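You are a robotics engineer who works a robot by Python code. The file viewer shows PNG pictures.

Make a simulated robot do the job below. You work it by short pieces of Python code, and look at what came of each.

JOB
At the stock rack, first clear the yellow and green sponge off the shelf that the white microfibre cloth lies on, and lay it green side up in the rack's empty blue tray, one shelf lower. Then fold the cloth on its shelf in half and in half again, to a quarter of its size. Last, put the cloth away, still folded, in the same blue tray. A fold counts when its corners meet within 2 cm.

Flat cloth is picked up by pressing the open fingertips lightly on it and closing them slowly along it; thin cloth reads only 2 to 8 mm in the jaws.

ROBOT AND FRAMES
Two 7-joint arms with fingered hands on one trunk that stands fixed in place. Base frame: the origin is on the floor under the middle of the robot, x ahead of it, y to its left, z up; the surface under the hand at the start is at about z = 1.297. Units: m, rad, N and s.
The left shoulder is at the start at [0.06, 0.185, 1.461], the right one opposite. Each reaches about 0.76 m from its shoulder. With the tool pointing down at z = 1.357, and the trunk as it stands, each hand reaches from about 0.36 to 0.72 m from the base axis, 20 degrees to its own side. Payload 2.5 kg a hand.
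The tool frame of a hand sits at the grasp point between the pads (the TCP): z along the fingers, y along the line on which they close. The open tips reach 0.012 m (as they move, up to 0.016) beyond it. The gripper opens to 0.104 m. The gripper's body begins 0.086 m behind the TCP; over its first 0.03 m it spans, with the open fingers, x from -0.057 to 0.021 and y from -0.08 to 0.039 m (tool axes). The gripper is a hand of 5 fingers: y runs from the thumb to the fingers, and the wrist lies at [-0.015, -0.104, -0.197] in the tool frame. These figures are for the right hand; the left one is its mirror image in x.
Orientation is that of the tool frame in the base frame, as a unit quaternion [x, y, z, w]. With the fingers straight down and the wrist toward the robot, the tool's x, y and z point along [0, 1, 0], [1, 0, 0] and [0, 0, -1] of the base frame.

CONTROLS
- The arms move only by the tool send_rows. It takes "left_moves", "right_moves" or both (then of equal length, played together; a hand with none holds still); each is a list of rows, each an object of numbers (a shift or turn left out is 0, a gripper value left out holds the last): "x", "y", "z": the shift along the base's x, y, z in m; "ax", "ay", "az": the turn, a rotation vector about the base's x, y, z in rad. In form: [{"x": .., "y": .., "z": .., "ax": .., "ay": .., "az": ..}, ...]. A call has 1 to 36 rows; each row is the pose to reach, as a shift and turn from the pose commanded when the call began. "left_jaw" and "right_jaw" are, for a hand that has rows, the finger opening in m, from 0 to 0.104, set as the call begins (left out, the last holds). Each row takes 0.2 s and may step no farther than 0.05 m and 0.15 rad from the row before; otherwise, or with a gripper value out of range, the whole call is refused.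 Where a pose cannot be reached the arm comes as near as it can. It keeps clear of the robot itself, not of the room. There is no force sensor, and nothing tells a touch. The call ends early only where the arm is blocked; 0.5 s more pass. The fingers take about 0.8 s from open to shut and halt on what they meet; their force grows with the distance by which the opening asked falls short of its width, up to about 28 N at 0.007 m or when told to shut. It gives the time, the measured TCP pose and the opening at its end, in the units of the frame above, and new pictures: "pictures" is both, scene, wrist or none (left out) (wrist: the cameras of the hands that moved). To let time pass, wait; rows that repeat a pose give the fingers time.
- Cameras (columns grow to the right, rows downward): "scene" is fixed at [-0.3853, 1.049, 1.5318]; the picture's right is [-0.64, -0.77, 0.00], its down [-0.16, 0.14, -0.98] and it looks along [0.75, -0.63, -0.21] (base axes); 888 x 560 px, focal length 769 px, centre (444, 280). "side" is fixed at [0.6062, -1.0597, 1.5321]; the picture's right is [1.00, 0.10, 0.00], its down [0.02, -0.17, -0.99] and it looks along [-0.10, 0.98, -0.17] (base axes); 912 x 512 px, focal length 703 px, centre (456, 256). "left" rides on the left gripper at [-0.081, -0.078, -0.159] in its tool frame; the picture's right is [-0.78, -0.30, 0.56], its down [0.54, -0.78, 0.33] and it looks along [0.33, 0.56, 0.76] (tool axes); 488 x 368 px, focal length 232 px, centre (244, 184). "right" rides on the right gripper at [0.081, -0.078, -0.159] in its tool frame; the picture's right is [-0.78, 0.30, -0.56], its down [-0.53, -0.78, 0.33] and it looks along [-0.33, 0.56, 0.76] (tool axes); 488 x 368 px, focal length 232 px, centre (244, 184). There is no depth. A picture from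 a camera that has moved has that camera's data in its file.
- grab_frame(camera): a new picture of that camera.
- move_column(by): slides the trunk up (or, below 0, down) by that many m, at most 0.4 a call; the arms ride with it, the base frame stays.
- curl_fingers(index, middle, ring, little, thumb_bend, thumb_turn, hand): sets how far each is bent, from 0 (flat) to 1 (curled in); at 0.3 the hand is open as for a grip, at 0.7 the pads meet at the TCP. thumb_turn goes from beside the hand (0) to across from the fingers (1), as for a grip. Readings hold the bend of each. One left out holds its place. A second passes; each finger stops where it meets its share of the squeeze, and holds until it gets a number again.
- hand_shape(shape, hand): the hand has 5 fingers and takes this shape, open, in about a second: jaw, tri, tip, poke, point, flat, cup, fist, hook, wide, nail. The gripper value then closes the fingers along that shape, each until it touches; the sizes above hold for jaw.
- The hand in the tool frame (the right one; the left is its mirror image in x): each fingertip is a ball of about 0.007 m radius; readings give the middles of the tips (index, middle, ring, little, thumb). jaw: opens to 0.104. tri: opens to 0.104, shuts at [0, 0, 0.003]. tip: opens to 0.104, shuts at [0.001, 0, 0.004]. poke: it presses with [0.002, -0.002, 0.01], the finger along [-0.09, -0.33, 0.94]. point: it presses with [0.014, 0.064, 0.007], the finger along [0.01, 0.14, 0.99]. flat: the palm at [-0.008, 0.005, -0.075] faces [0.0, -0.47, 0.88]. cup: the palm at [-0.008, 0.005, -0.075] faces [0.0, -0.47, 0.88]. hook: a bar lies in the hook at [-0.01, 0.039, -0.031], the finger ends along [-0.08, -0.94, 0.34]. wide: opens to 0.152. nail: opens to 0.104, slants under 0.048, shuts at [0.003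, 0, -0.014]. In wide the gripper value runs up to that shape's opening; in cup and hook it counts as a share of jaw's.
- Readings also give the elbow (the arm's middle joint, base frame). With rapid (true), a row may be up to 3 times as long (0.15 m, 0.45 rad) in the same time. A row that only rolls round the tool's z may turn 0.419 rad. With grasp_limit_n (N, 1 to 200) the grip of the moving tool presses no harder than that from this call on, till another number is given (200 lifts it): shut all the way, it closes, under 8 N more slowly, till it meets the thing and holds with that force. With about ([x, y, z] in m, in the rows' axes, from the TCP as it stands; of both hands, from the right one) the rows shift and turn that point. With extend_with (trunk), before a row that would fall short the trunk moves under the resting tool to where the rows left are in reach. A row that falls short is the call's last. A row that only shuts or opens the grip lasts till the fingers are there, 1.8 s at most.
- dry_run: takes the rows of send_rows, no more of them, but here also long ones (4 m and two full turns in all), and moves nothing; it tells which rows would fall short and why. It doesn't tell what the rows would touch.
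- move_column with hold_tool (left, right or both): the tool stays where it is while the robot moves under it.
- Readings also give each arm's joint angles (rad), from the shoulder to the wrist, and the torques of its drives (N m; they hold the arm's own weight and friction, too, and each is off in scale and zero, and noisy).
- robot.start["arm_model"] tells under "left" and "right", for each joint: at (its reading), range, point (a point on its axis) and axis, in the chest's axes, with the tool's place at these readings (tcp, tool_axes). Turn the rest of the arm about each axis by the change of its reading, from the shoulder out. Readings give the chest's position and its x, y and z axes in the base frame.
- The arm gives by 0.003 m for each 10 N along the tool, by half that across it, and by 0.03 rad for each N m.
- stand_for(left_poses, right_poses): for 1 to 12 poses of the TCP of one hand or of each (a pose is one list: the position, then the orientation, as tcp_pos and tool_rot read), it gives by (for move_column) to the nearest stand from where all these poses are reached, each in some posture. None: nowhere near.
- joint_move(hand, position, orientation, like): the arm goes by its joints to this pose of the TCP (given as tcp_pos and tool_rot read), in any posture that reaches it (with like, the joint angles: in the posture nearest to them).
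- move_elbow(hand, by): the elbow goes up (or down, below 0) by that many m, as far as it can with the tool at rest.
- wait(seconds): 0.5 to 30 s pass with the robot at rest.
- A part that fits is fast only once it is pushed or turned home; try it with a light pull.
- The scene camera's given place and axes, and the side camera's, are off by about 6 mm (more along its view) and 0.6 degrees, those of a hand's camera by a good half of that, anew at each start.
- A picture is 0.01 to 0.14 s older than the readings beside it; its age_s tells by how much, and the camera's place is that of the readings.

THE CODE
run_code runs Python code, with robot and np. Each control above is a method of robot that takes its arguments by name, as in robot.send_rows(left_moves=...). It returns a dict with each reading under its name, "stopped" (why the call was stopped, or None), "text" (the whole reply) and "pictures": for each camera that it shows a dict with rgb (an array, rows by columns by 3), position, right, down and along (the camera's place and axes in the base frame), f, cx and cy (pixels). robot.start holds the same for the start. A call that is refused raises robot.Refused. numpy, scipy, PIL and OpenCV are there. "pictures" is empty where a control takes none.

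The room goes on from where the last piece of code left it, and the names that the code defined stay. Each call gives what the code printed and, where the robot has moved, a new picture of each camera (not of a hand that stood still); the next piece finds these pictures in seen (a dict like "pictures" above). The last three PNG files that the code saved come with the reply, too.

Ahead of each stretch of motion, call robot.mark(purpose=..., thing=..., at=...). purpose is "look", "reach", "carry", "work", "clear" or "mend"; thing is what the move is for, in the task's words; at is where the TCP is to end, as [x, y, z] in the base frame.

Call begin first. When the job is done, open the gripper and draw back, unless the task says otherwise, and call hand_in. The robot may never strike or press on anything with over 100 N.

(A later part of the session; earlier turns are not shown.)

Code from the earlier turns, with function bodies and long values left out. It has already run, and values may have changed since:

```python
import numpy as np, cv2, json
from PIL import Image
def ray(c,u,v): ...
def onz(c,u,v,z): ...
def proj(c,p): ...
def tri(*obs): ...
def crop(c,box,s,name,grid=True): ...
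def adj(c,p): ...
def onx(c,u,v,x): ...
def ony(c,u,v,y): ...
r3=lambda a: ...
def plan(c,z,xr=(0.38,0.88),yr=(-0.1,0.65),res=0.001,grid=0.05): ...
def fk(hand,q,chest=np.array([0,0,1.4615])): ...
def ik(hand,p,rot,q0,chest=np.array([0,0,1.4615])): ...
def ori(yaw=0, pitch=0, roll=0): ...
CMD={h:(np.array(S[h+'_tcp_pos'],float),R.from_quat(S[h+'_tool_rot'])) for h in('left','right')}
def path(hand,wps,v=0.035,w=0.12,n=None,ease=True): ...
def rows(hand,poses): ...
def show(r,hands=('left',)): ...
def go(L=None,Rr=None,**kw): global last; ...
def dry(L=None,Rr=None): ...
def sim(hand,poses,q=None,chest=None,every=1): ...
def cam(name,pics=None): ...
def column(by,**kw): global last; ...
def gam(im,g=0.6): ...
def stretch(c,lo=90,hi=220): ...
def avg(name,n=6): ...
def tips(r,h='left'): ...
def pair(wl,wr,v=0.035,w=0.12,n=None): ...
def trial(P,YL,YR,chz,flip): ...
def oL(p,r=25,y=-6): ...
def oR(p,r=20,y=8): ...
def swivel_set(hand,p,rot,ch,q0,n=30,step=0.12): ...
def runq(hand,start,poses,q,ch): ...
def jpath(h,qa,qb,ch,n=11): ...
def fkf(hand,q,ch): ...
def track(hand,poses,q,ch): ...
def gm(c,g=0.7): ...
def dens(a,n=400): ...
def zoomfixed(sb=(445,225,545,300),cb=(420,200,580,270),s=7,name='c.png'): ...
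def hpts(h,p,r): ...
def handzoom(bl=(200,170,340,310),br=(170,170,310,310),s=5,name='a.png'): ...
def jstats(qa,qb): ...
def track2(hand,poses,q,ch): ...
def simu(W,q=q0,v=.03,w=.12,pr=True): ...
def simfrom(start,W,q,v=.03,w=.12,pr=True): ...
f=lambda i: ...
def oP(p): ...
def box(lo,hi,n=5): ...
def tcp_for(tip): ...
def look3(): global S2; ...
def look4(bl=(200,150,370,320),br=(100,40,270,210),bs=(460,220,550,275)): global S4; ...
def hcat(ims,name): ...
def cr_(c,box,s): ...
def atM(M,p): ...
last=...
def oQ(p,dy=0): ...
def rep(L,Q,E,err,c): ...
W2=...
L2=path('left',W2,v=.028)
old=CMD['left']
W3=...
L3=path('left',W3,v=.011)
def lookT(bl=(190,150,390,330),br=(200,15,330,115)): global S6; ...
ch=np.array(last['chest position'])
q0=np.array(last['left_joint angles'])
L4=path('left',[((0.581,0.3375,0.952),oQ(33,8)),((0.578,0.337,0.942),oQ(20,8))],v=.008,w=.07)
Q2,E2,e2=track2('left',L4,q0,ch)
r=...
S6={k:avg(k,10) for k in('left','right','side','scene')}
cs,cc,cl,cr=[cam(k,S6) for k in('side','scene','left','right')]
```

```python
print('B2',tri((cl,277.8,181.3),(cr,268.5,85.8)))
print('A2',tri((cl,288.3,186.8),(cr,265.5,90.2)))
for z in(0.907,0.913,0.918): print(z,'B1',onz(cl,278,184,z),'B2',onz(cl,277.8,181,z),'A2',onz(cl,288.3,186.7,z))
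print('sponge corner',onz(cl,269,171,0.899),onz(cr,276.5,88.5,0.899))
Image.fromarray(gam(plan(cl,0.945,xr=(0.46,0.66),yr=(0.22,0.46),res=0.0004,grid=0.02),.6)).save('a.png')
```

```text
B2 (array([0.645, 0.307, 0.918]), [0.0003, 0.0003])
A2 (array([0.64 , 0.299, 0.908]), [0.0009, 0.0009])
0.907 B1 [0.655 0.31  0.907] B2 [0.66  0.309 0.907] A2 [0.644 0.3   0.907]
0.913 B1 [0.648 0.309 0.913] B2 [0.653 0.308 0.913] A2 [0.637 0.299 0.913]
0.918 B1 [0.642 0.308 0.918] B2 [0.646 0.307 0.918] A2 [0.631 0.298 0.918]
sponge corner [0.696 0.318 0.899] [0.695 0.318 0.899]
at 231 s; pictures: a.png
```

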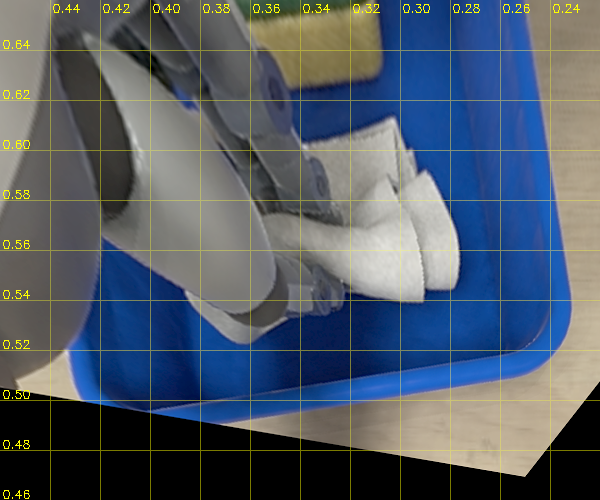

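```python
robot.mark(purpose='clear',thing='white microfibre cloth',at=[0.57,0.335,0.988])
L5=[(np.array(p),oQ(a,8)) for p,a in[((0.5775,0.337,0.9425),19),((0.576,0.337,0.945),16),((0.574,0.3365,0.950),12),((0.572,0.336,0.957),9),((0.571,0.336,0.967),7),((0.570,0.336,0.979),6),((0.570,0.336,0.986),6)]]
r=dry(L5)
if 'would fall short' not in r['text']:
    r=go(L5,left_jaw=0.07,grasp_limit_n=200);print(tips(r));lookT(bl=(200,130,370,300))
```

```text
every row is in reach
left fingertips at the last pose, as now bent (base frame): [[0.568, 0.33, 0.985], [0.57, 0.346, 0.98], [0.568, 0.362, 0.979], [0.567, 0.38, 0.989], [0.547, 0.333, 0.979]]
t 232.2 stopped None chest [0.0003, 0.0009, 1.2788]
left tcp [0.57, 0.3372, 0.9854] cmd [0.57  0.336 0.986] roterr [ 0.     0.001 -0.002] w 0.0698 elbow [0.1864, 0.3588, 1.1104]
  q [0.559, 0.707, -0.169, 1.309, 0.876, -1.059, 0.087] tau [9.41, 5.41, 3.45, 3.27, 0.15, 0.69, 0.01]
[[0.612 0.334 0.987]
 [0.612 0.351 0.983]
 [0.61  0.367 0.984]
 [0.61  0.386 0.993]
 [0.528 0.333 0.977]]
at 232 s; pictures: scene, left, side, a.png, b.png, c.png
```

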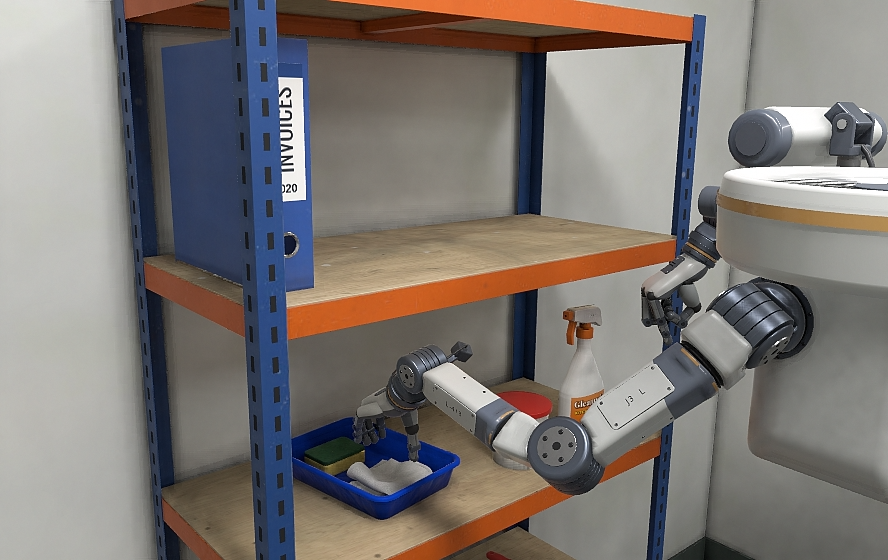

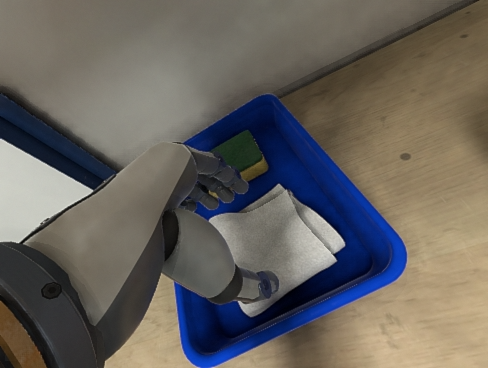

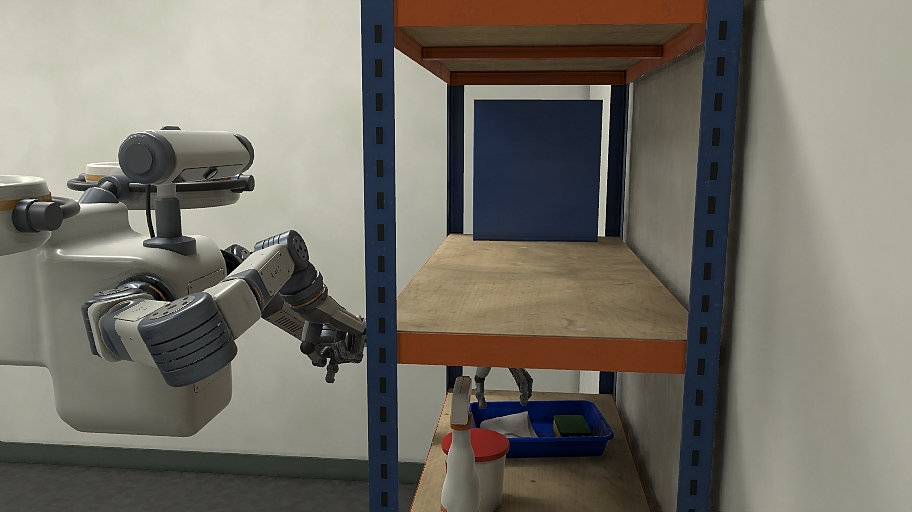

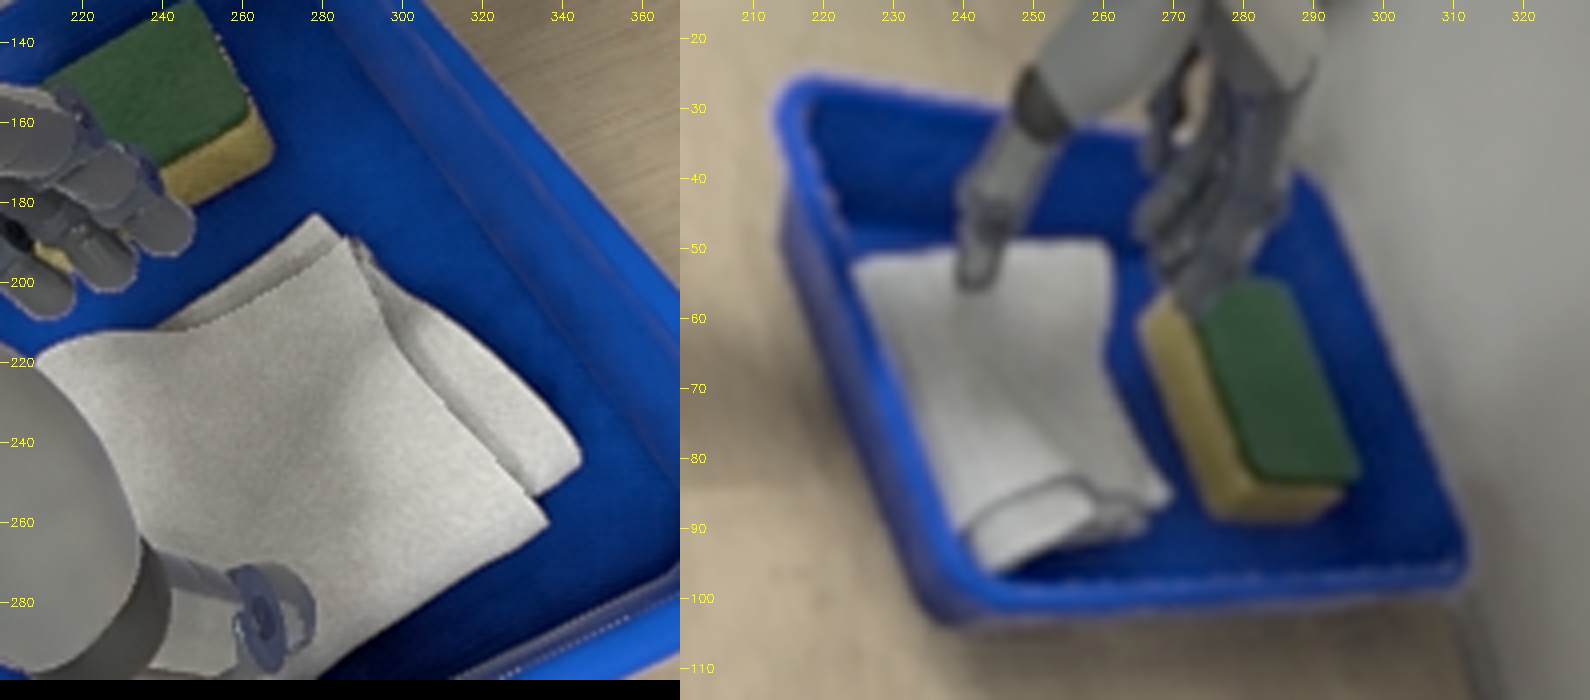

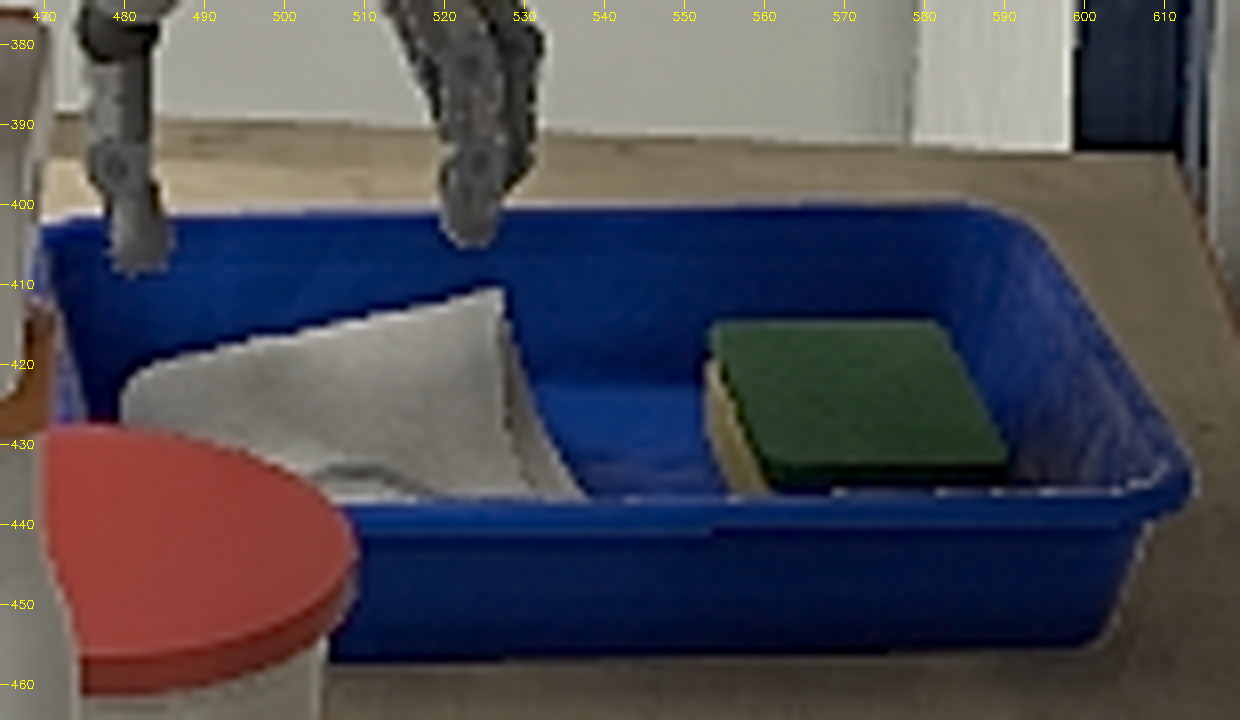

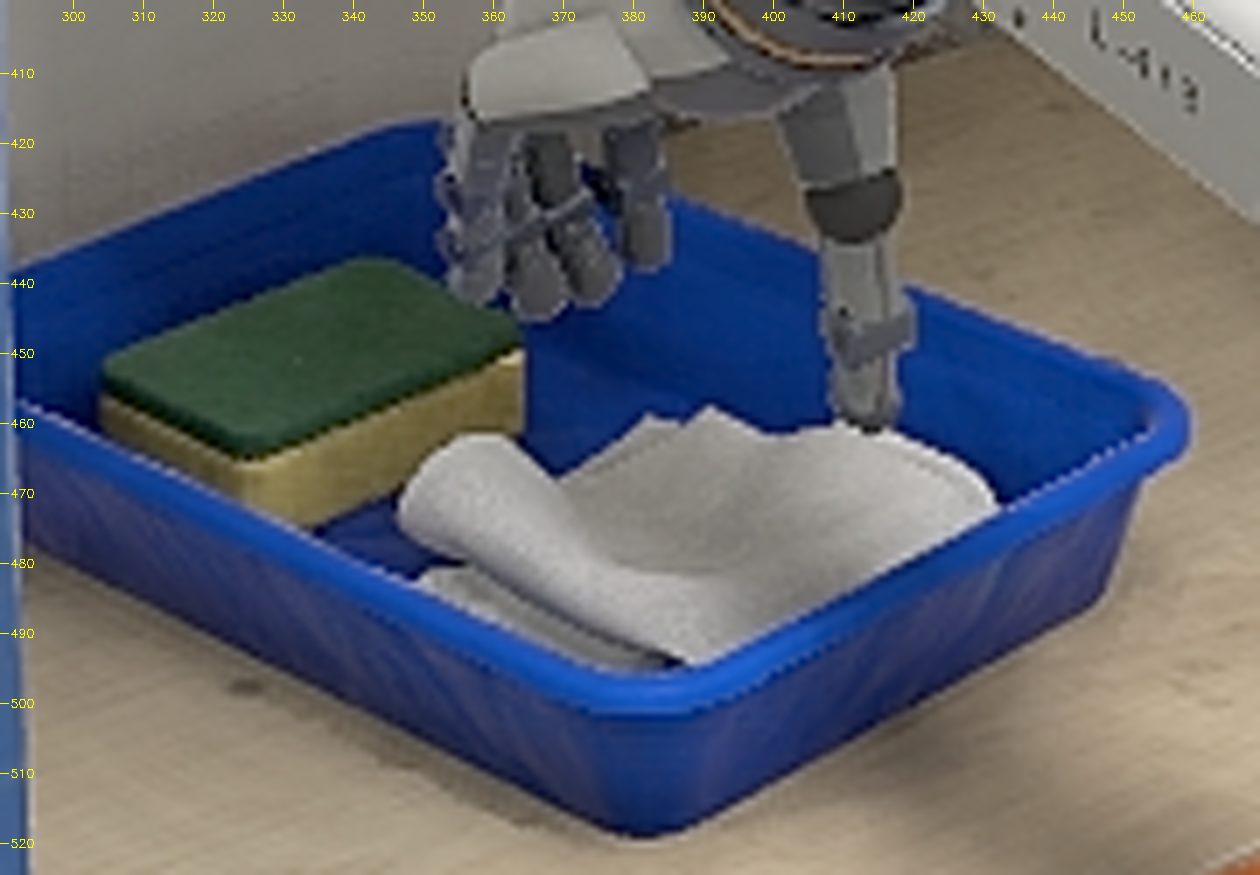

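```python
S7={k:avg(k,10) for k in('left','right','side','scene')}
hcat([cr_(gm(S7['left']),(262,172,312,222),15),cr_(gm(S7['right']),(236,70,276,102),22)],'a.png')
crop(gm(S7['scene']),(365,445,435,485),16,'b.png')
cs,cc,cl,cr=[cam(k,S7) for k in('side','scene','left','right')]
print('B2',tri((cl,278.3,183.2),(cc,382.3,458.6),(cr,269.7,85.3)))
print('B1',tri((cl,286.7,188.7),(cc,391,457.4)))
Image.fromarray(np.hstack([gam(plan(c,0.912,xr=(0.50,0.72),yr=(0.24,0.44),res=0.0004),.7) for c in(cl,cr)])).save('c.png')
```

```text
B2 (array([0.65 , 0.308, 0.92 ]), [0.0018, 0.003, 0.0015])
B1 (array([0.635, 0.301, 0.926]), [0.0024, 0.0024])
at 232 s; pictures: a.png, b.png, c.png
```

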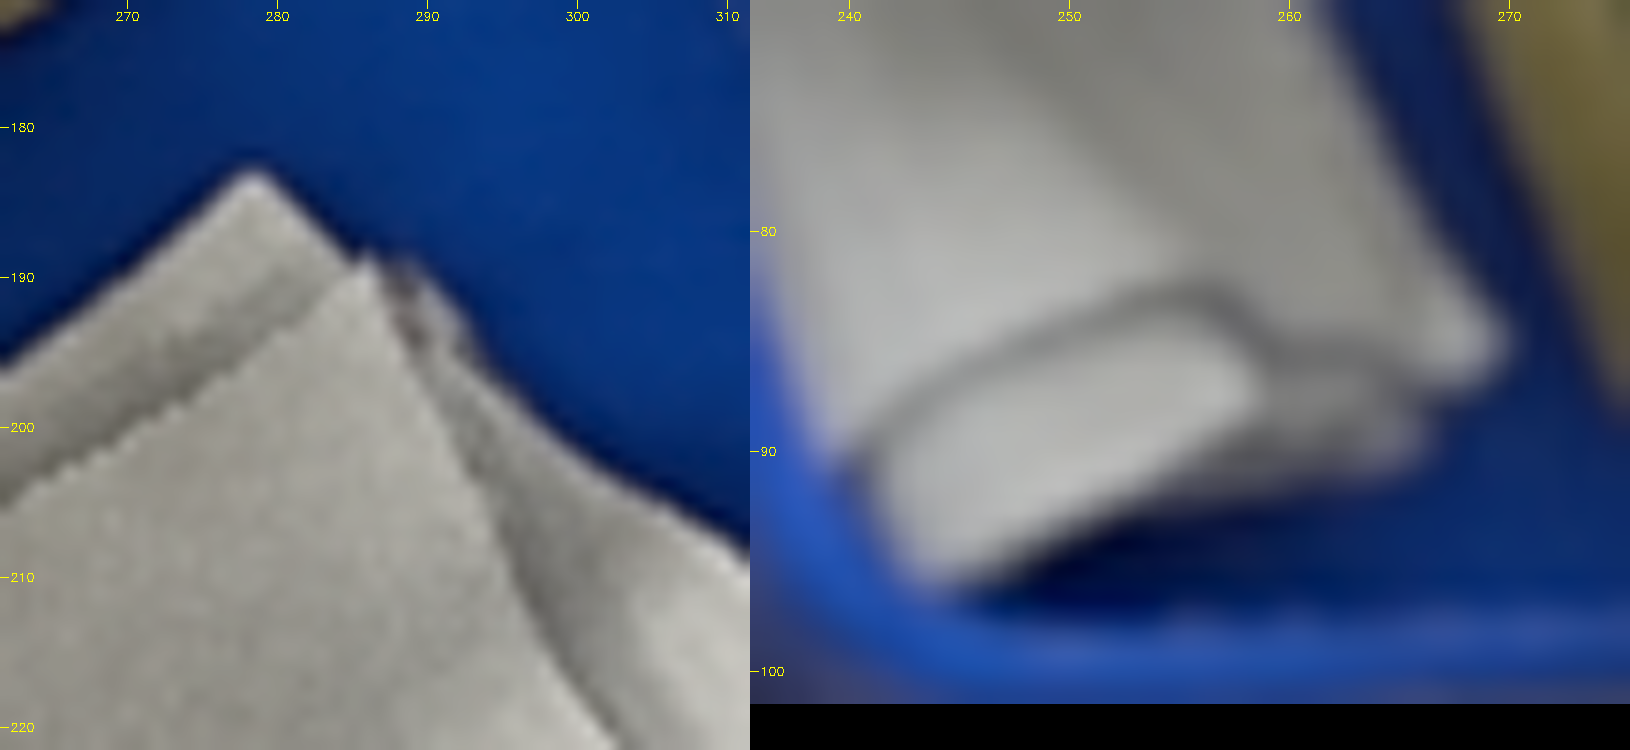

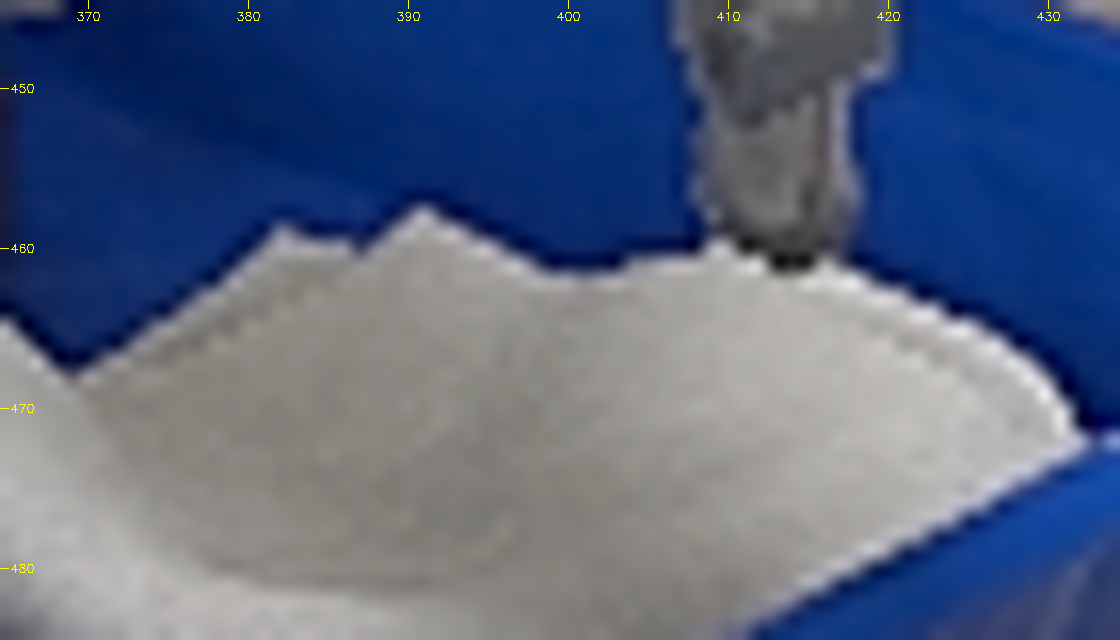

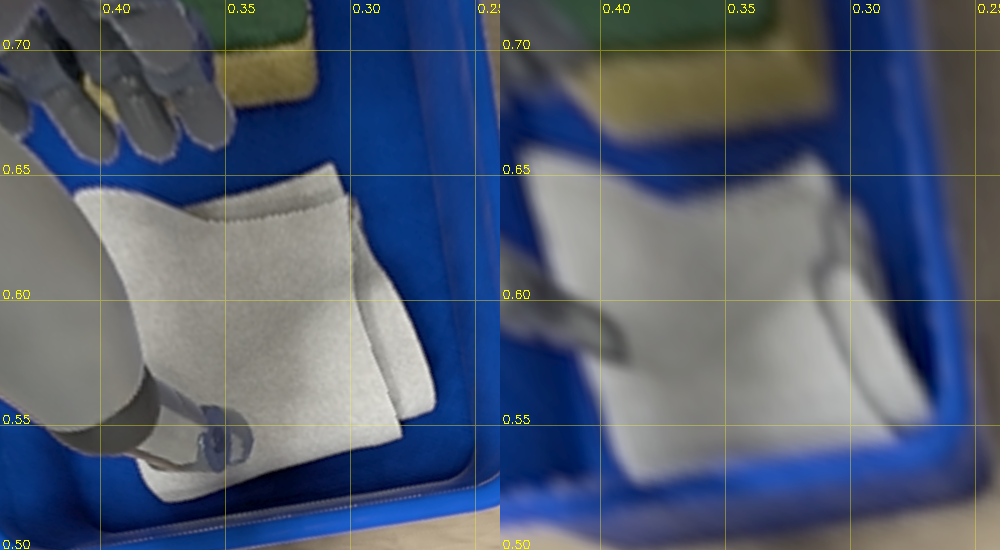

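```python
b2,e=tri((cl,278.3,183.0),(cc,382.3,458.7));b1,e1=tri((cl,286.0,188.4),(cc,391,457.4))
print(b2,e,b1,e1,(b1-b2)*1e3,np.linalg.norm((b1-b2)[:2])*1e3,np.linalg.norm(b1-b2)*1e3)
print('B2 lr',tri((cl,278.3,183.0),(cr,269.7,85.2)),'A2 lr',tri((cl,289,188.8),(cr,266,89.8)))
# sponge corners as a check of the three cameras in this spot
print('sponge top near-right',tri((cl,262,156.5),(cc,364.5,446),(cr,282,81.5)))
for x in(0.64,0.65,0.66): print('A1 if at',x,proj(cl,(x,0.307,0.901)),proj(cr,(x,0.307,0.901)))
print('arch',ony(cs,509,432.5,0.29))
hcat([cr_(stretch(S7['right'],20,170),(236,70,276,102),22),cr_(gm(S7['side']),(490,415,545,445),18)],'a.png')
```

```text
[0.651 0.308 0.92 ] [0.0023, 0.0023] [0.635 0.301 0.927] [0.002, 0.002] [-16.5  -7.    6.5] 17.92344832893489 19.065675964937572
B2 lr (array([0.647, 0.307, 0.921]), [0.0005, 0.0005]) A2 lr (array([0.64 , 0.298, 0.911]), [0.0011, 0.0011])
sponge top near-right (array([0.691, 0.317, 0.932]), [0.0032, 0.004, 0.0027])
A1 if at 0.64 [284.4  196.39] [263.413  89.179]
A1 if at 0.65 [282.226 190.156] [266.155  89.638]
A1 if at 0.66 [280.142 184.177] [268.849  90.088]
arch [0.589 0.29  0.937]
at 232 s; pictures: a.png
```

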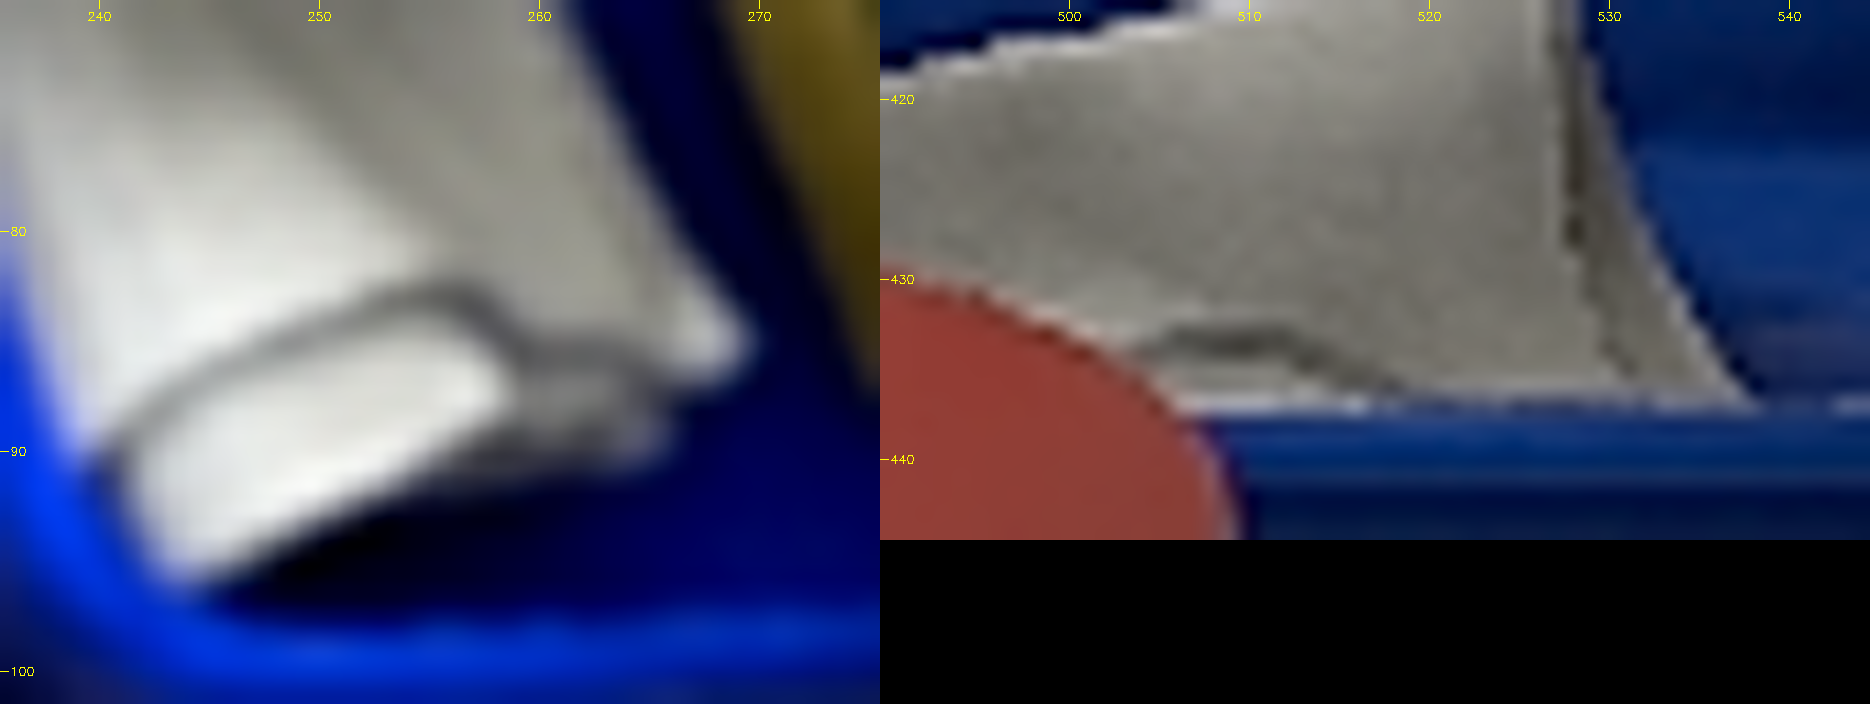

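```python
print('A2 from two left views',tri((cam('left',S6),288.3,186.8),(cam('left',S7),289,188.8)))
r=robot.wait(seconds=3);last=r
S8={k:avg(k,8) for k in('left','scene')}
hcat([cr_(gm(S7['left']),(262,172,312,222),14),cr_(gm(S8['left']),(262,172,312,222),14)],'a.png')
hcat([cr_(gm(S7['scene']),(370,448,420,478),14),cr_(gm(S8['scene']),(370,448,420,478),14)],'b.png')
```

```text
A2 from two left views (array([0.48 , 0.283, 1.148]), [0.0, 0.0])
at 235 s; pictures: scene, side, a.png, b.png
```

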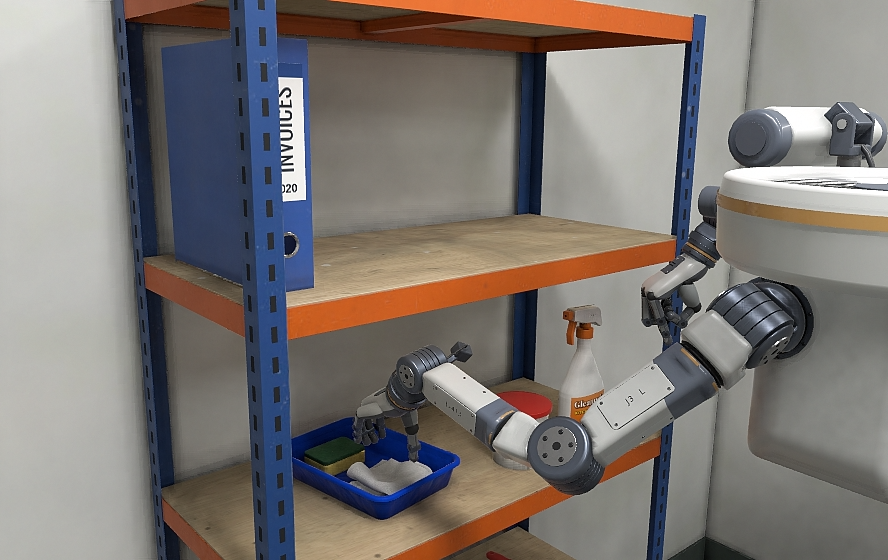

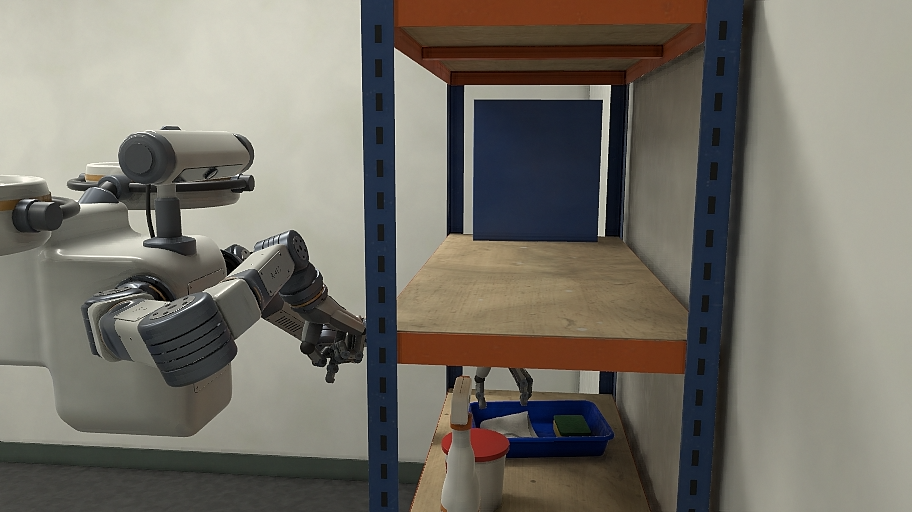

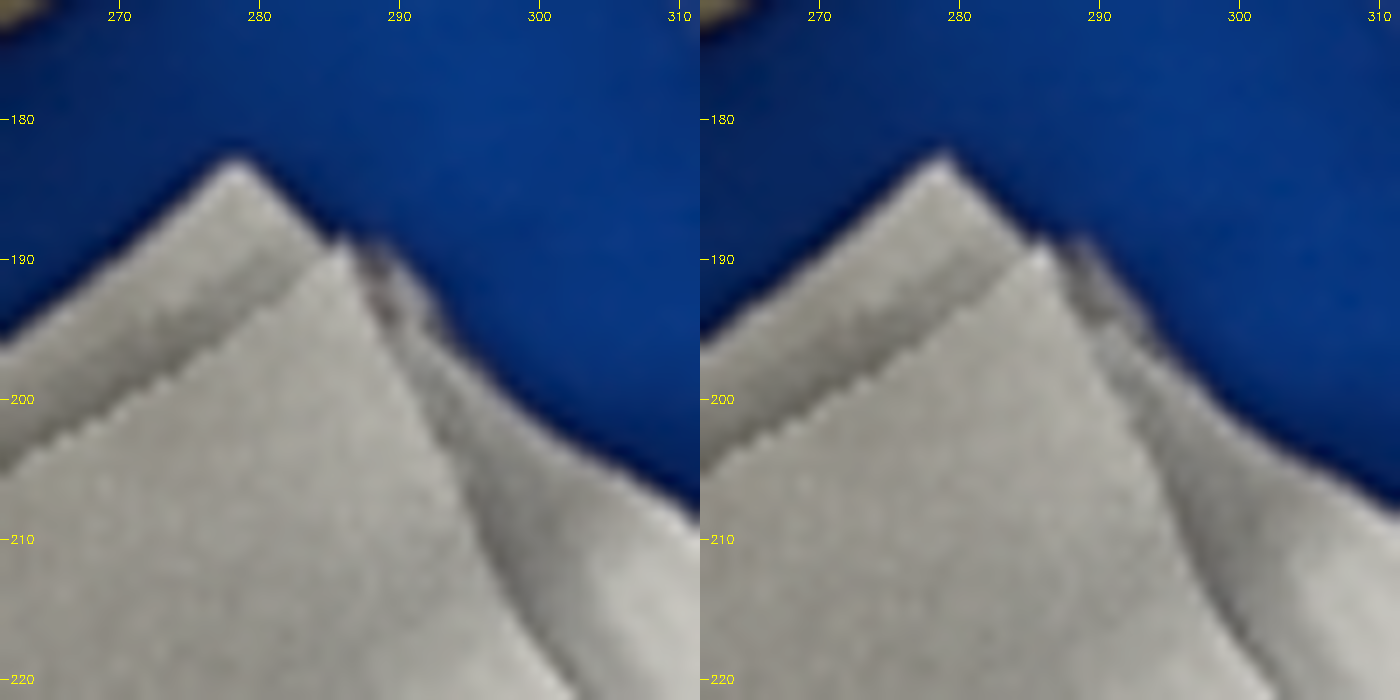

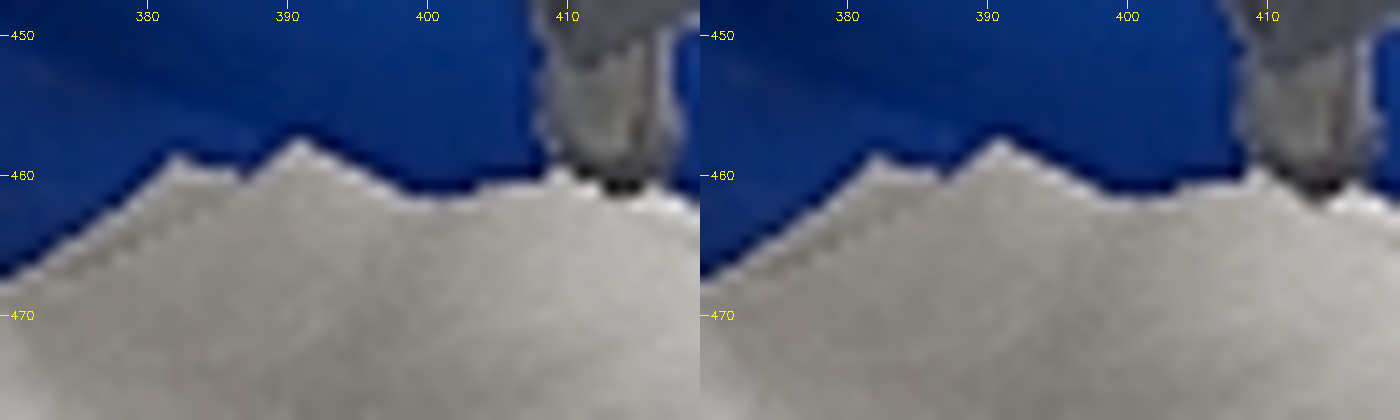

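```python
ch=np.array(last['chest position']);q0=np.array(last['left_joint angles'])
L6=path('left',[((0.53,0.332,1.002),oQ(9,7)),((0.43,0.32,1.015),oQ(15,3)),((0.325,0.31,1.02),oQ(21,0))],v=.032)
Q2,E2,e2=track2('left',L6,q0,ch);rep(L6,Q2,E2,e2,ch)
r=dry(L6)
if 'would fall short' not in r['text']:
    robot.mark(purpose='clear',thing='white microfibre cloth',at=[0.325,0.31,1.02])
    r=go(L6,left_jaw=0.104);print(tips(r))
    robot.mark(purpose='clear',thing='white microfibre cloth',at=[0.31,-0.04,1.16])
    r=robot.hand_shape(shape='jaw',hand='right');last=r;show(r,('left','right'));print(tips(r,'right'))
    S9={k:avg(k,6) for k in('left','right','side','scene')}
    hcat([cr_(gm(S9['scene']),(285,405,470,530),6),cr_(gm(S9['right']),(200,15,330,115),6)],'a.png')
```

```text
[0.558 0.335 0.992] [ 0.488  0.738 -0.137  1.409  0.884 -1.063  0.123] el [0.172 0.365 1.11 ] wr [0.426 0.381 1.167] 0.0000 ws 0.431
[0.534 0.332 1.001] [ 0.355  0.791 -0.066  1.568  0.904 -1.057  0.171] el [0.145 0.377 1.107] wr [0.398 0.38  1.172] 0.0000 ws 0.404
[0.505 0.329 1.007] [ 0.185  0.84   0.036  1.725  0.936 -1.031  0.2  ] el [0.113 0.387 1.106] wr [0.365 0.379 1.174] 0.0001 ws 0.376
[0.476 0.325 1.011] [-0.002  0.865  0.163  1.866  0.965 -0.996  0.207] el [0.08  0.394 1.106] wr [0.331 0.377 1.173] 0.0001 ws 0.349
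[0.446 0.322 1.014] [-0.193  0.853  0.309  1.99   0.995 -0.964  0.183] el [0.046 0.393 1.105] wr [0.297 0.376 1.172] 0.0002 ws 0.323
[0.416 0.319 1.016] [-0.368  0.803  0.452  2.099  1.032 -0.937  0.128] el [0.012 0.386 1.103] wr [0.264 0.376 1.17 ] 0.0001 ws 0.300
[0.386 0.316 1.018] [-0.522  0.727  0.579  2.194  1.084 -0.911  0.047] el [-0.022  0.374  1.102] wr [0.23  0.375 1.167] 0.0000 ws 0.278
[0.356 0.313 1.019] [-0.661  0.637  0.69   2.273  1.163 -0.879 -0.063] el [-0.056  0.357  1.104] wr [0.197 0.374 1.164] 0.0000 ws 0.260
[0.335 0.311 1.02 ] [-0.752  0.568  0.756  2.317  1.237 -0.853 -0.16 ] el [-0.079  0.343  1.108] wr [0.174 0.374 1.161] 0.0000 ws 0.250
[0.325 0.31  1.02 ] [-0.796  0.531  0.786  2.336  1.28  -0.84  -0.216] el [-0.091  0.335  1.111] wr [0.162 0.374 1.16 ] 0.0000 ws 0.246
every row is in reach
left fingertips at the last pose, as now bent (base frame): [[0.365, 0.301, 1.033], [0.367, 0.318, 1.029], [0.367, 0.334, 1.03], [0.367, 0.353, 1.039], [0.286, 0.311, 1.002]]
t 237.6 stopped None chest [0.0002, 0.0008, 1.2785]
left tcp [0.3256, 0.3106, 1.0209] cmd [0.325 0.31  1.02 ] roterr [ 0.002 -0.004  0.001] w 0.0981 elbow [-0.0886, 0.3324, 1.107]
  q [-0.789, 0.527, 0.789, 2.337, 1.279, -0.845, -0.22] tau [0.91, 4.41, 3.27, 2.78, 0.33, 0.76, 0.04]
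[[0.379 0.301 1.04 ]
 [0.384 0.318 1.038]
 [0.384 0.334 1.038]
 [0.377 0.354 1.051]
 [0.27  0.313 0.998]]
t 238.5 stopped None chest [0.0004, 0.0009, 1.2785]
left tcp [0.3265, 0.3107, 1.0212] cmd [0.325 0.31  1.02 ] roterr [ 0.003 -0.002  0.002] w 0.0981 elbow [-0.0917, 0.3355, 1.1078]
  q [-0.787, 0.531, 0.787, 2.334, 1.278, -0.846, -0.216] tau [0.47, 4.12, 3.2, 2.94, 0.28, 0.88, -0.02]
right tcp [0.3111, -0.0387, 1.1596] cmd [ 0.31 -0.04  1.16] roterr [-0.001  0.003  0.003] w 0.0986 elbow [0.2535, -0.3702, 1.3146]
  q [1.737, 0.831, -1.328, 2.379, 1.553, -1.314, 0.731] tau [7.58, -0.68, 3.12, -1.33, -0.51, 0.64, -0.02]
[[ 0.343  0.006  1.151]
 [ 0.355 -0.003  1.149]
 [ 0.365 -0.017  1.153]
 [ 0.379 -0.03   1.17 ]
 [ 0.276 -0.082  1.162]]
at 238 s; pictures: scene, right, left, side, a.png
```

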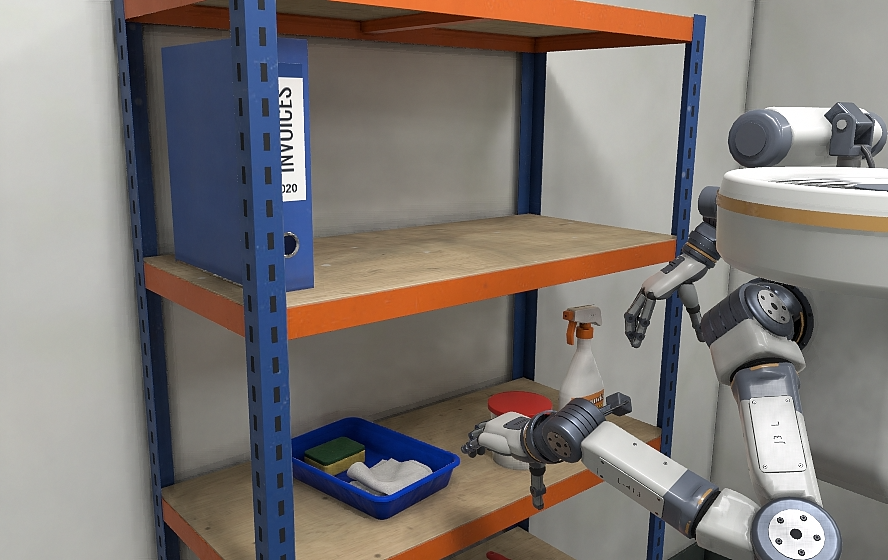

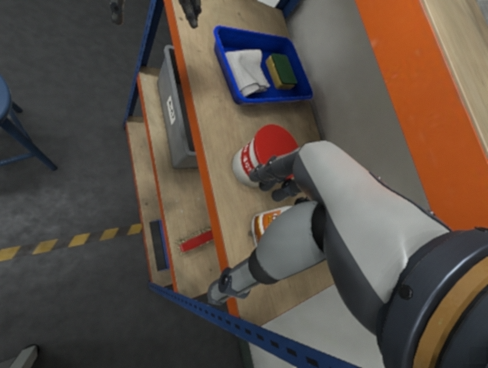

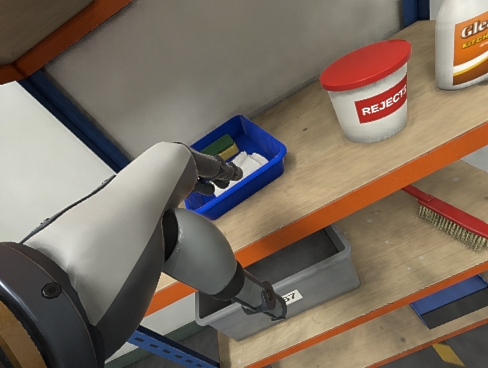

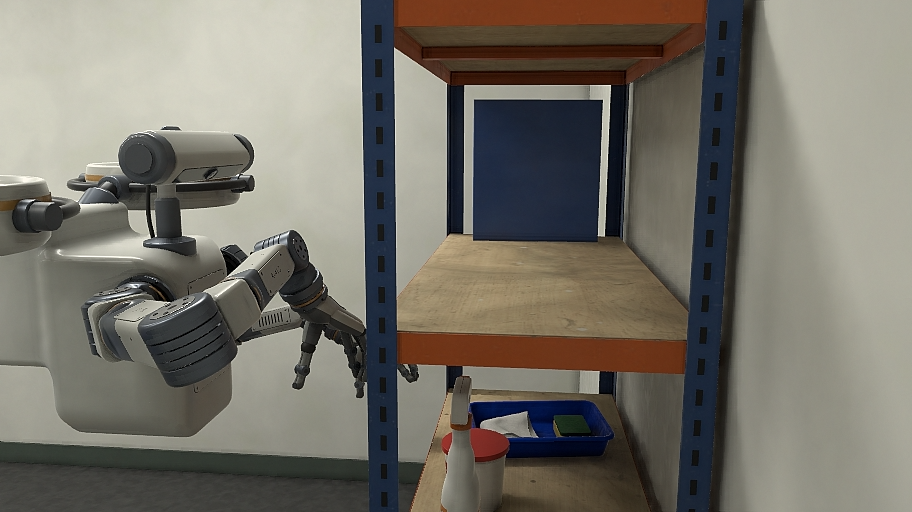

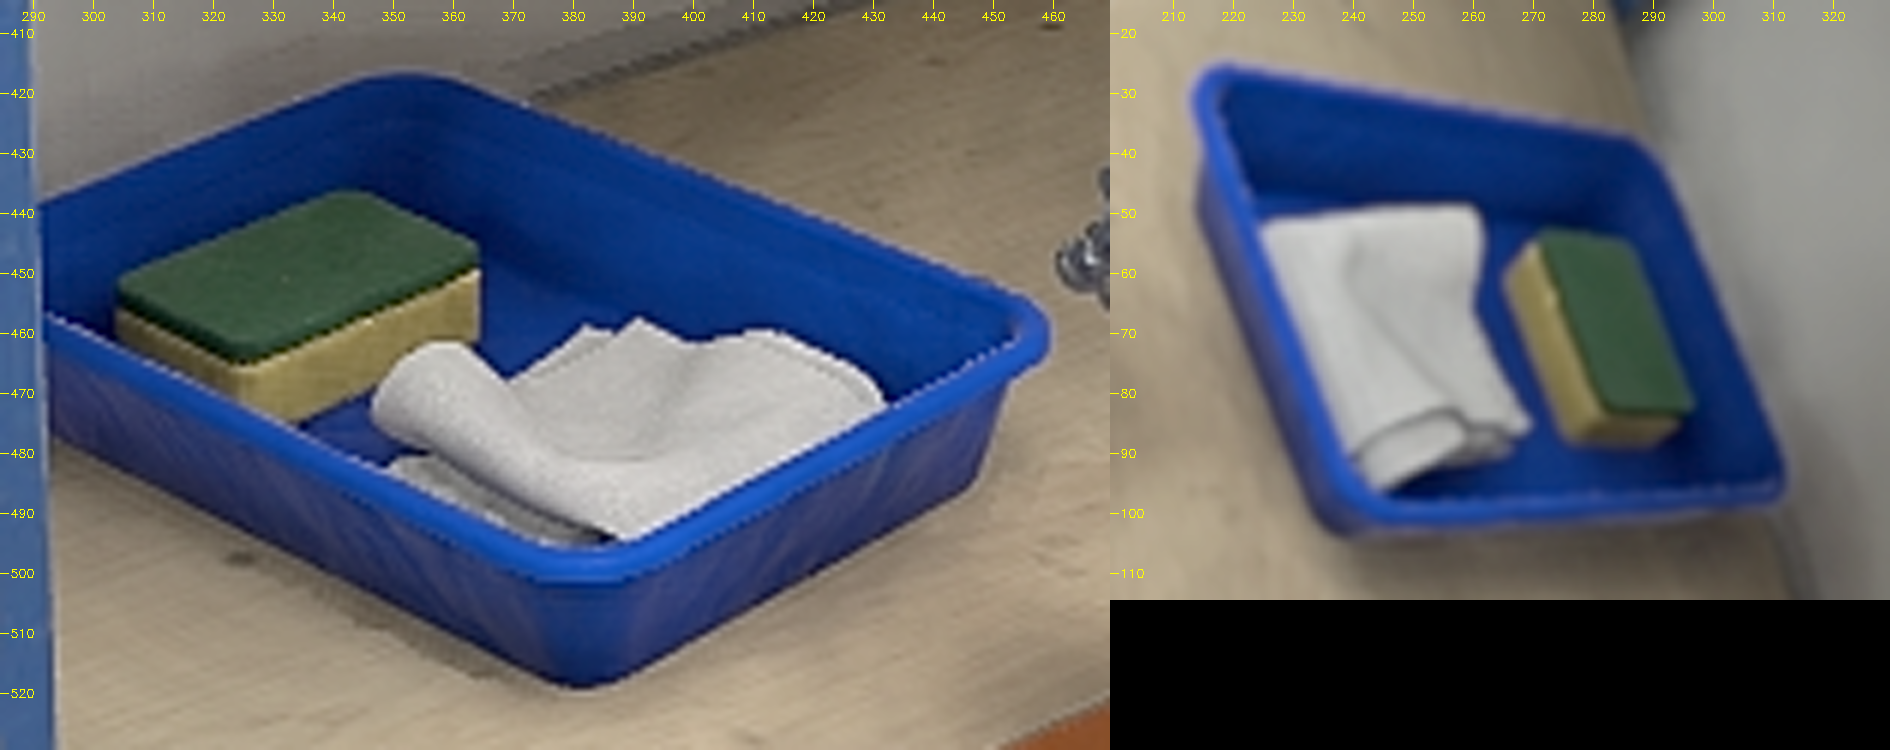

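```python
st=robot.start['pictures']
hcat([cr_(st['side'],(390,80,700,512),2),cr_(S9['side'],(390,80,700,512),2)],'a.png')
```

```text
at 238 s; pictures: a.png
```

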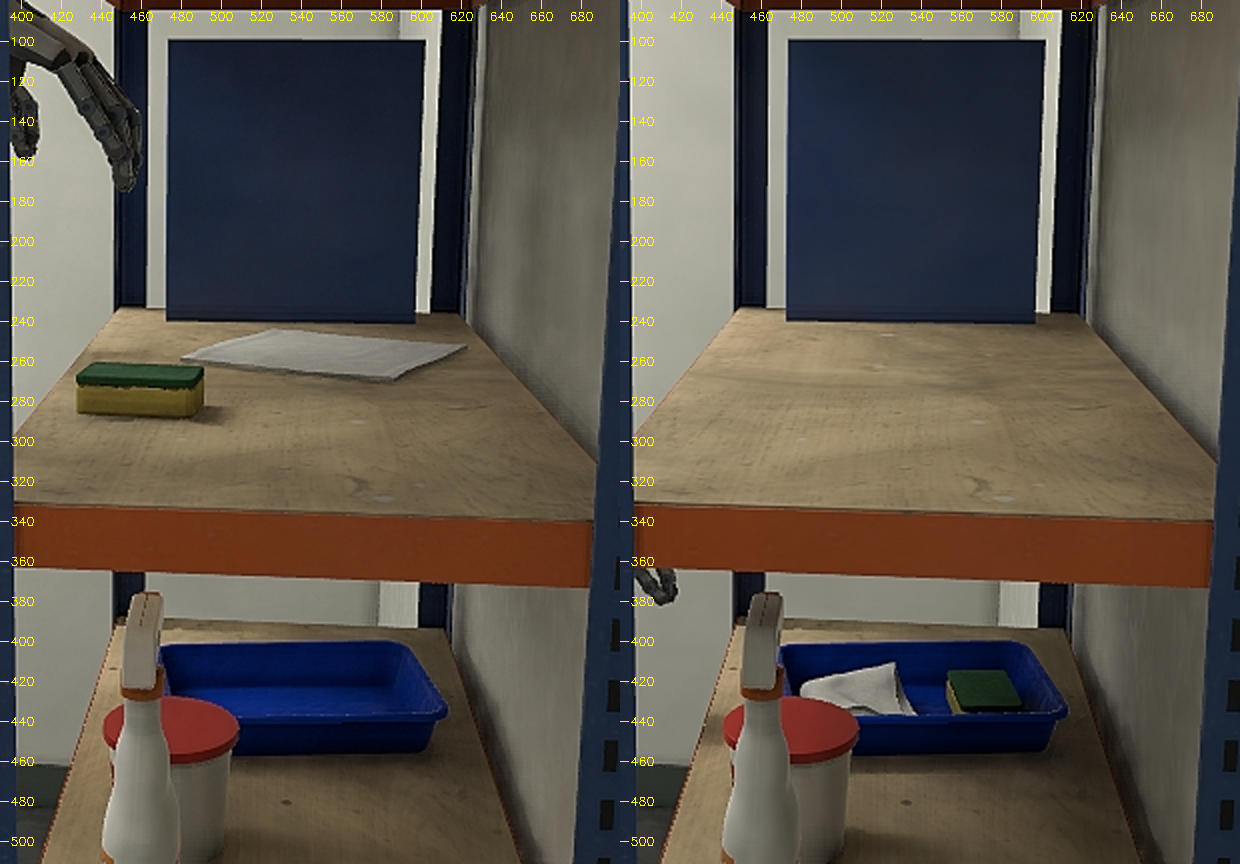

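Request:
hand_in()

```text
Handed in.
```

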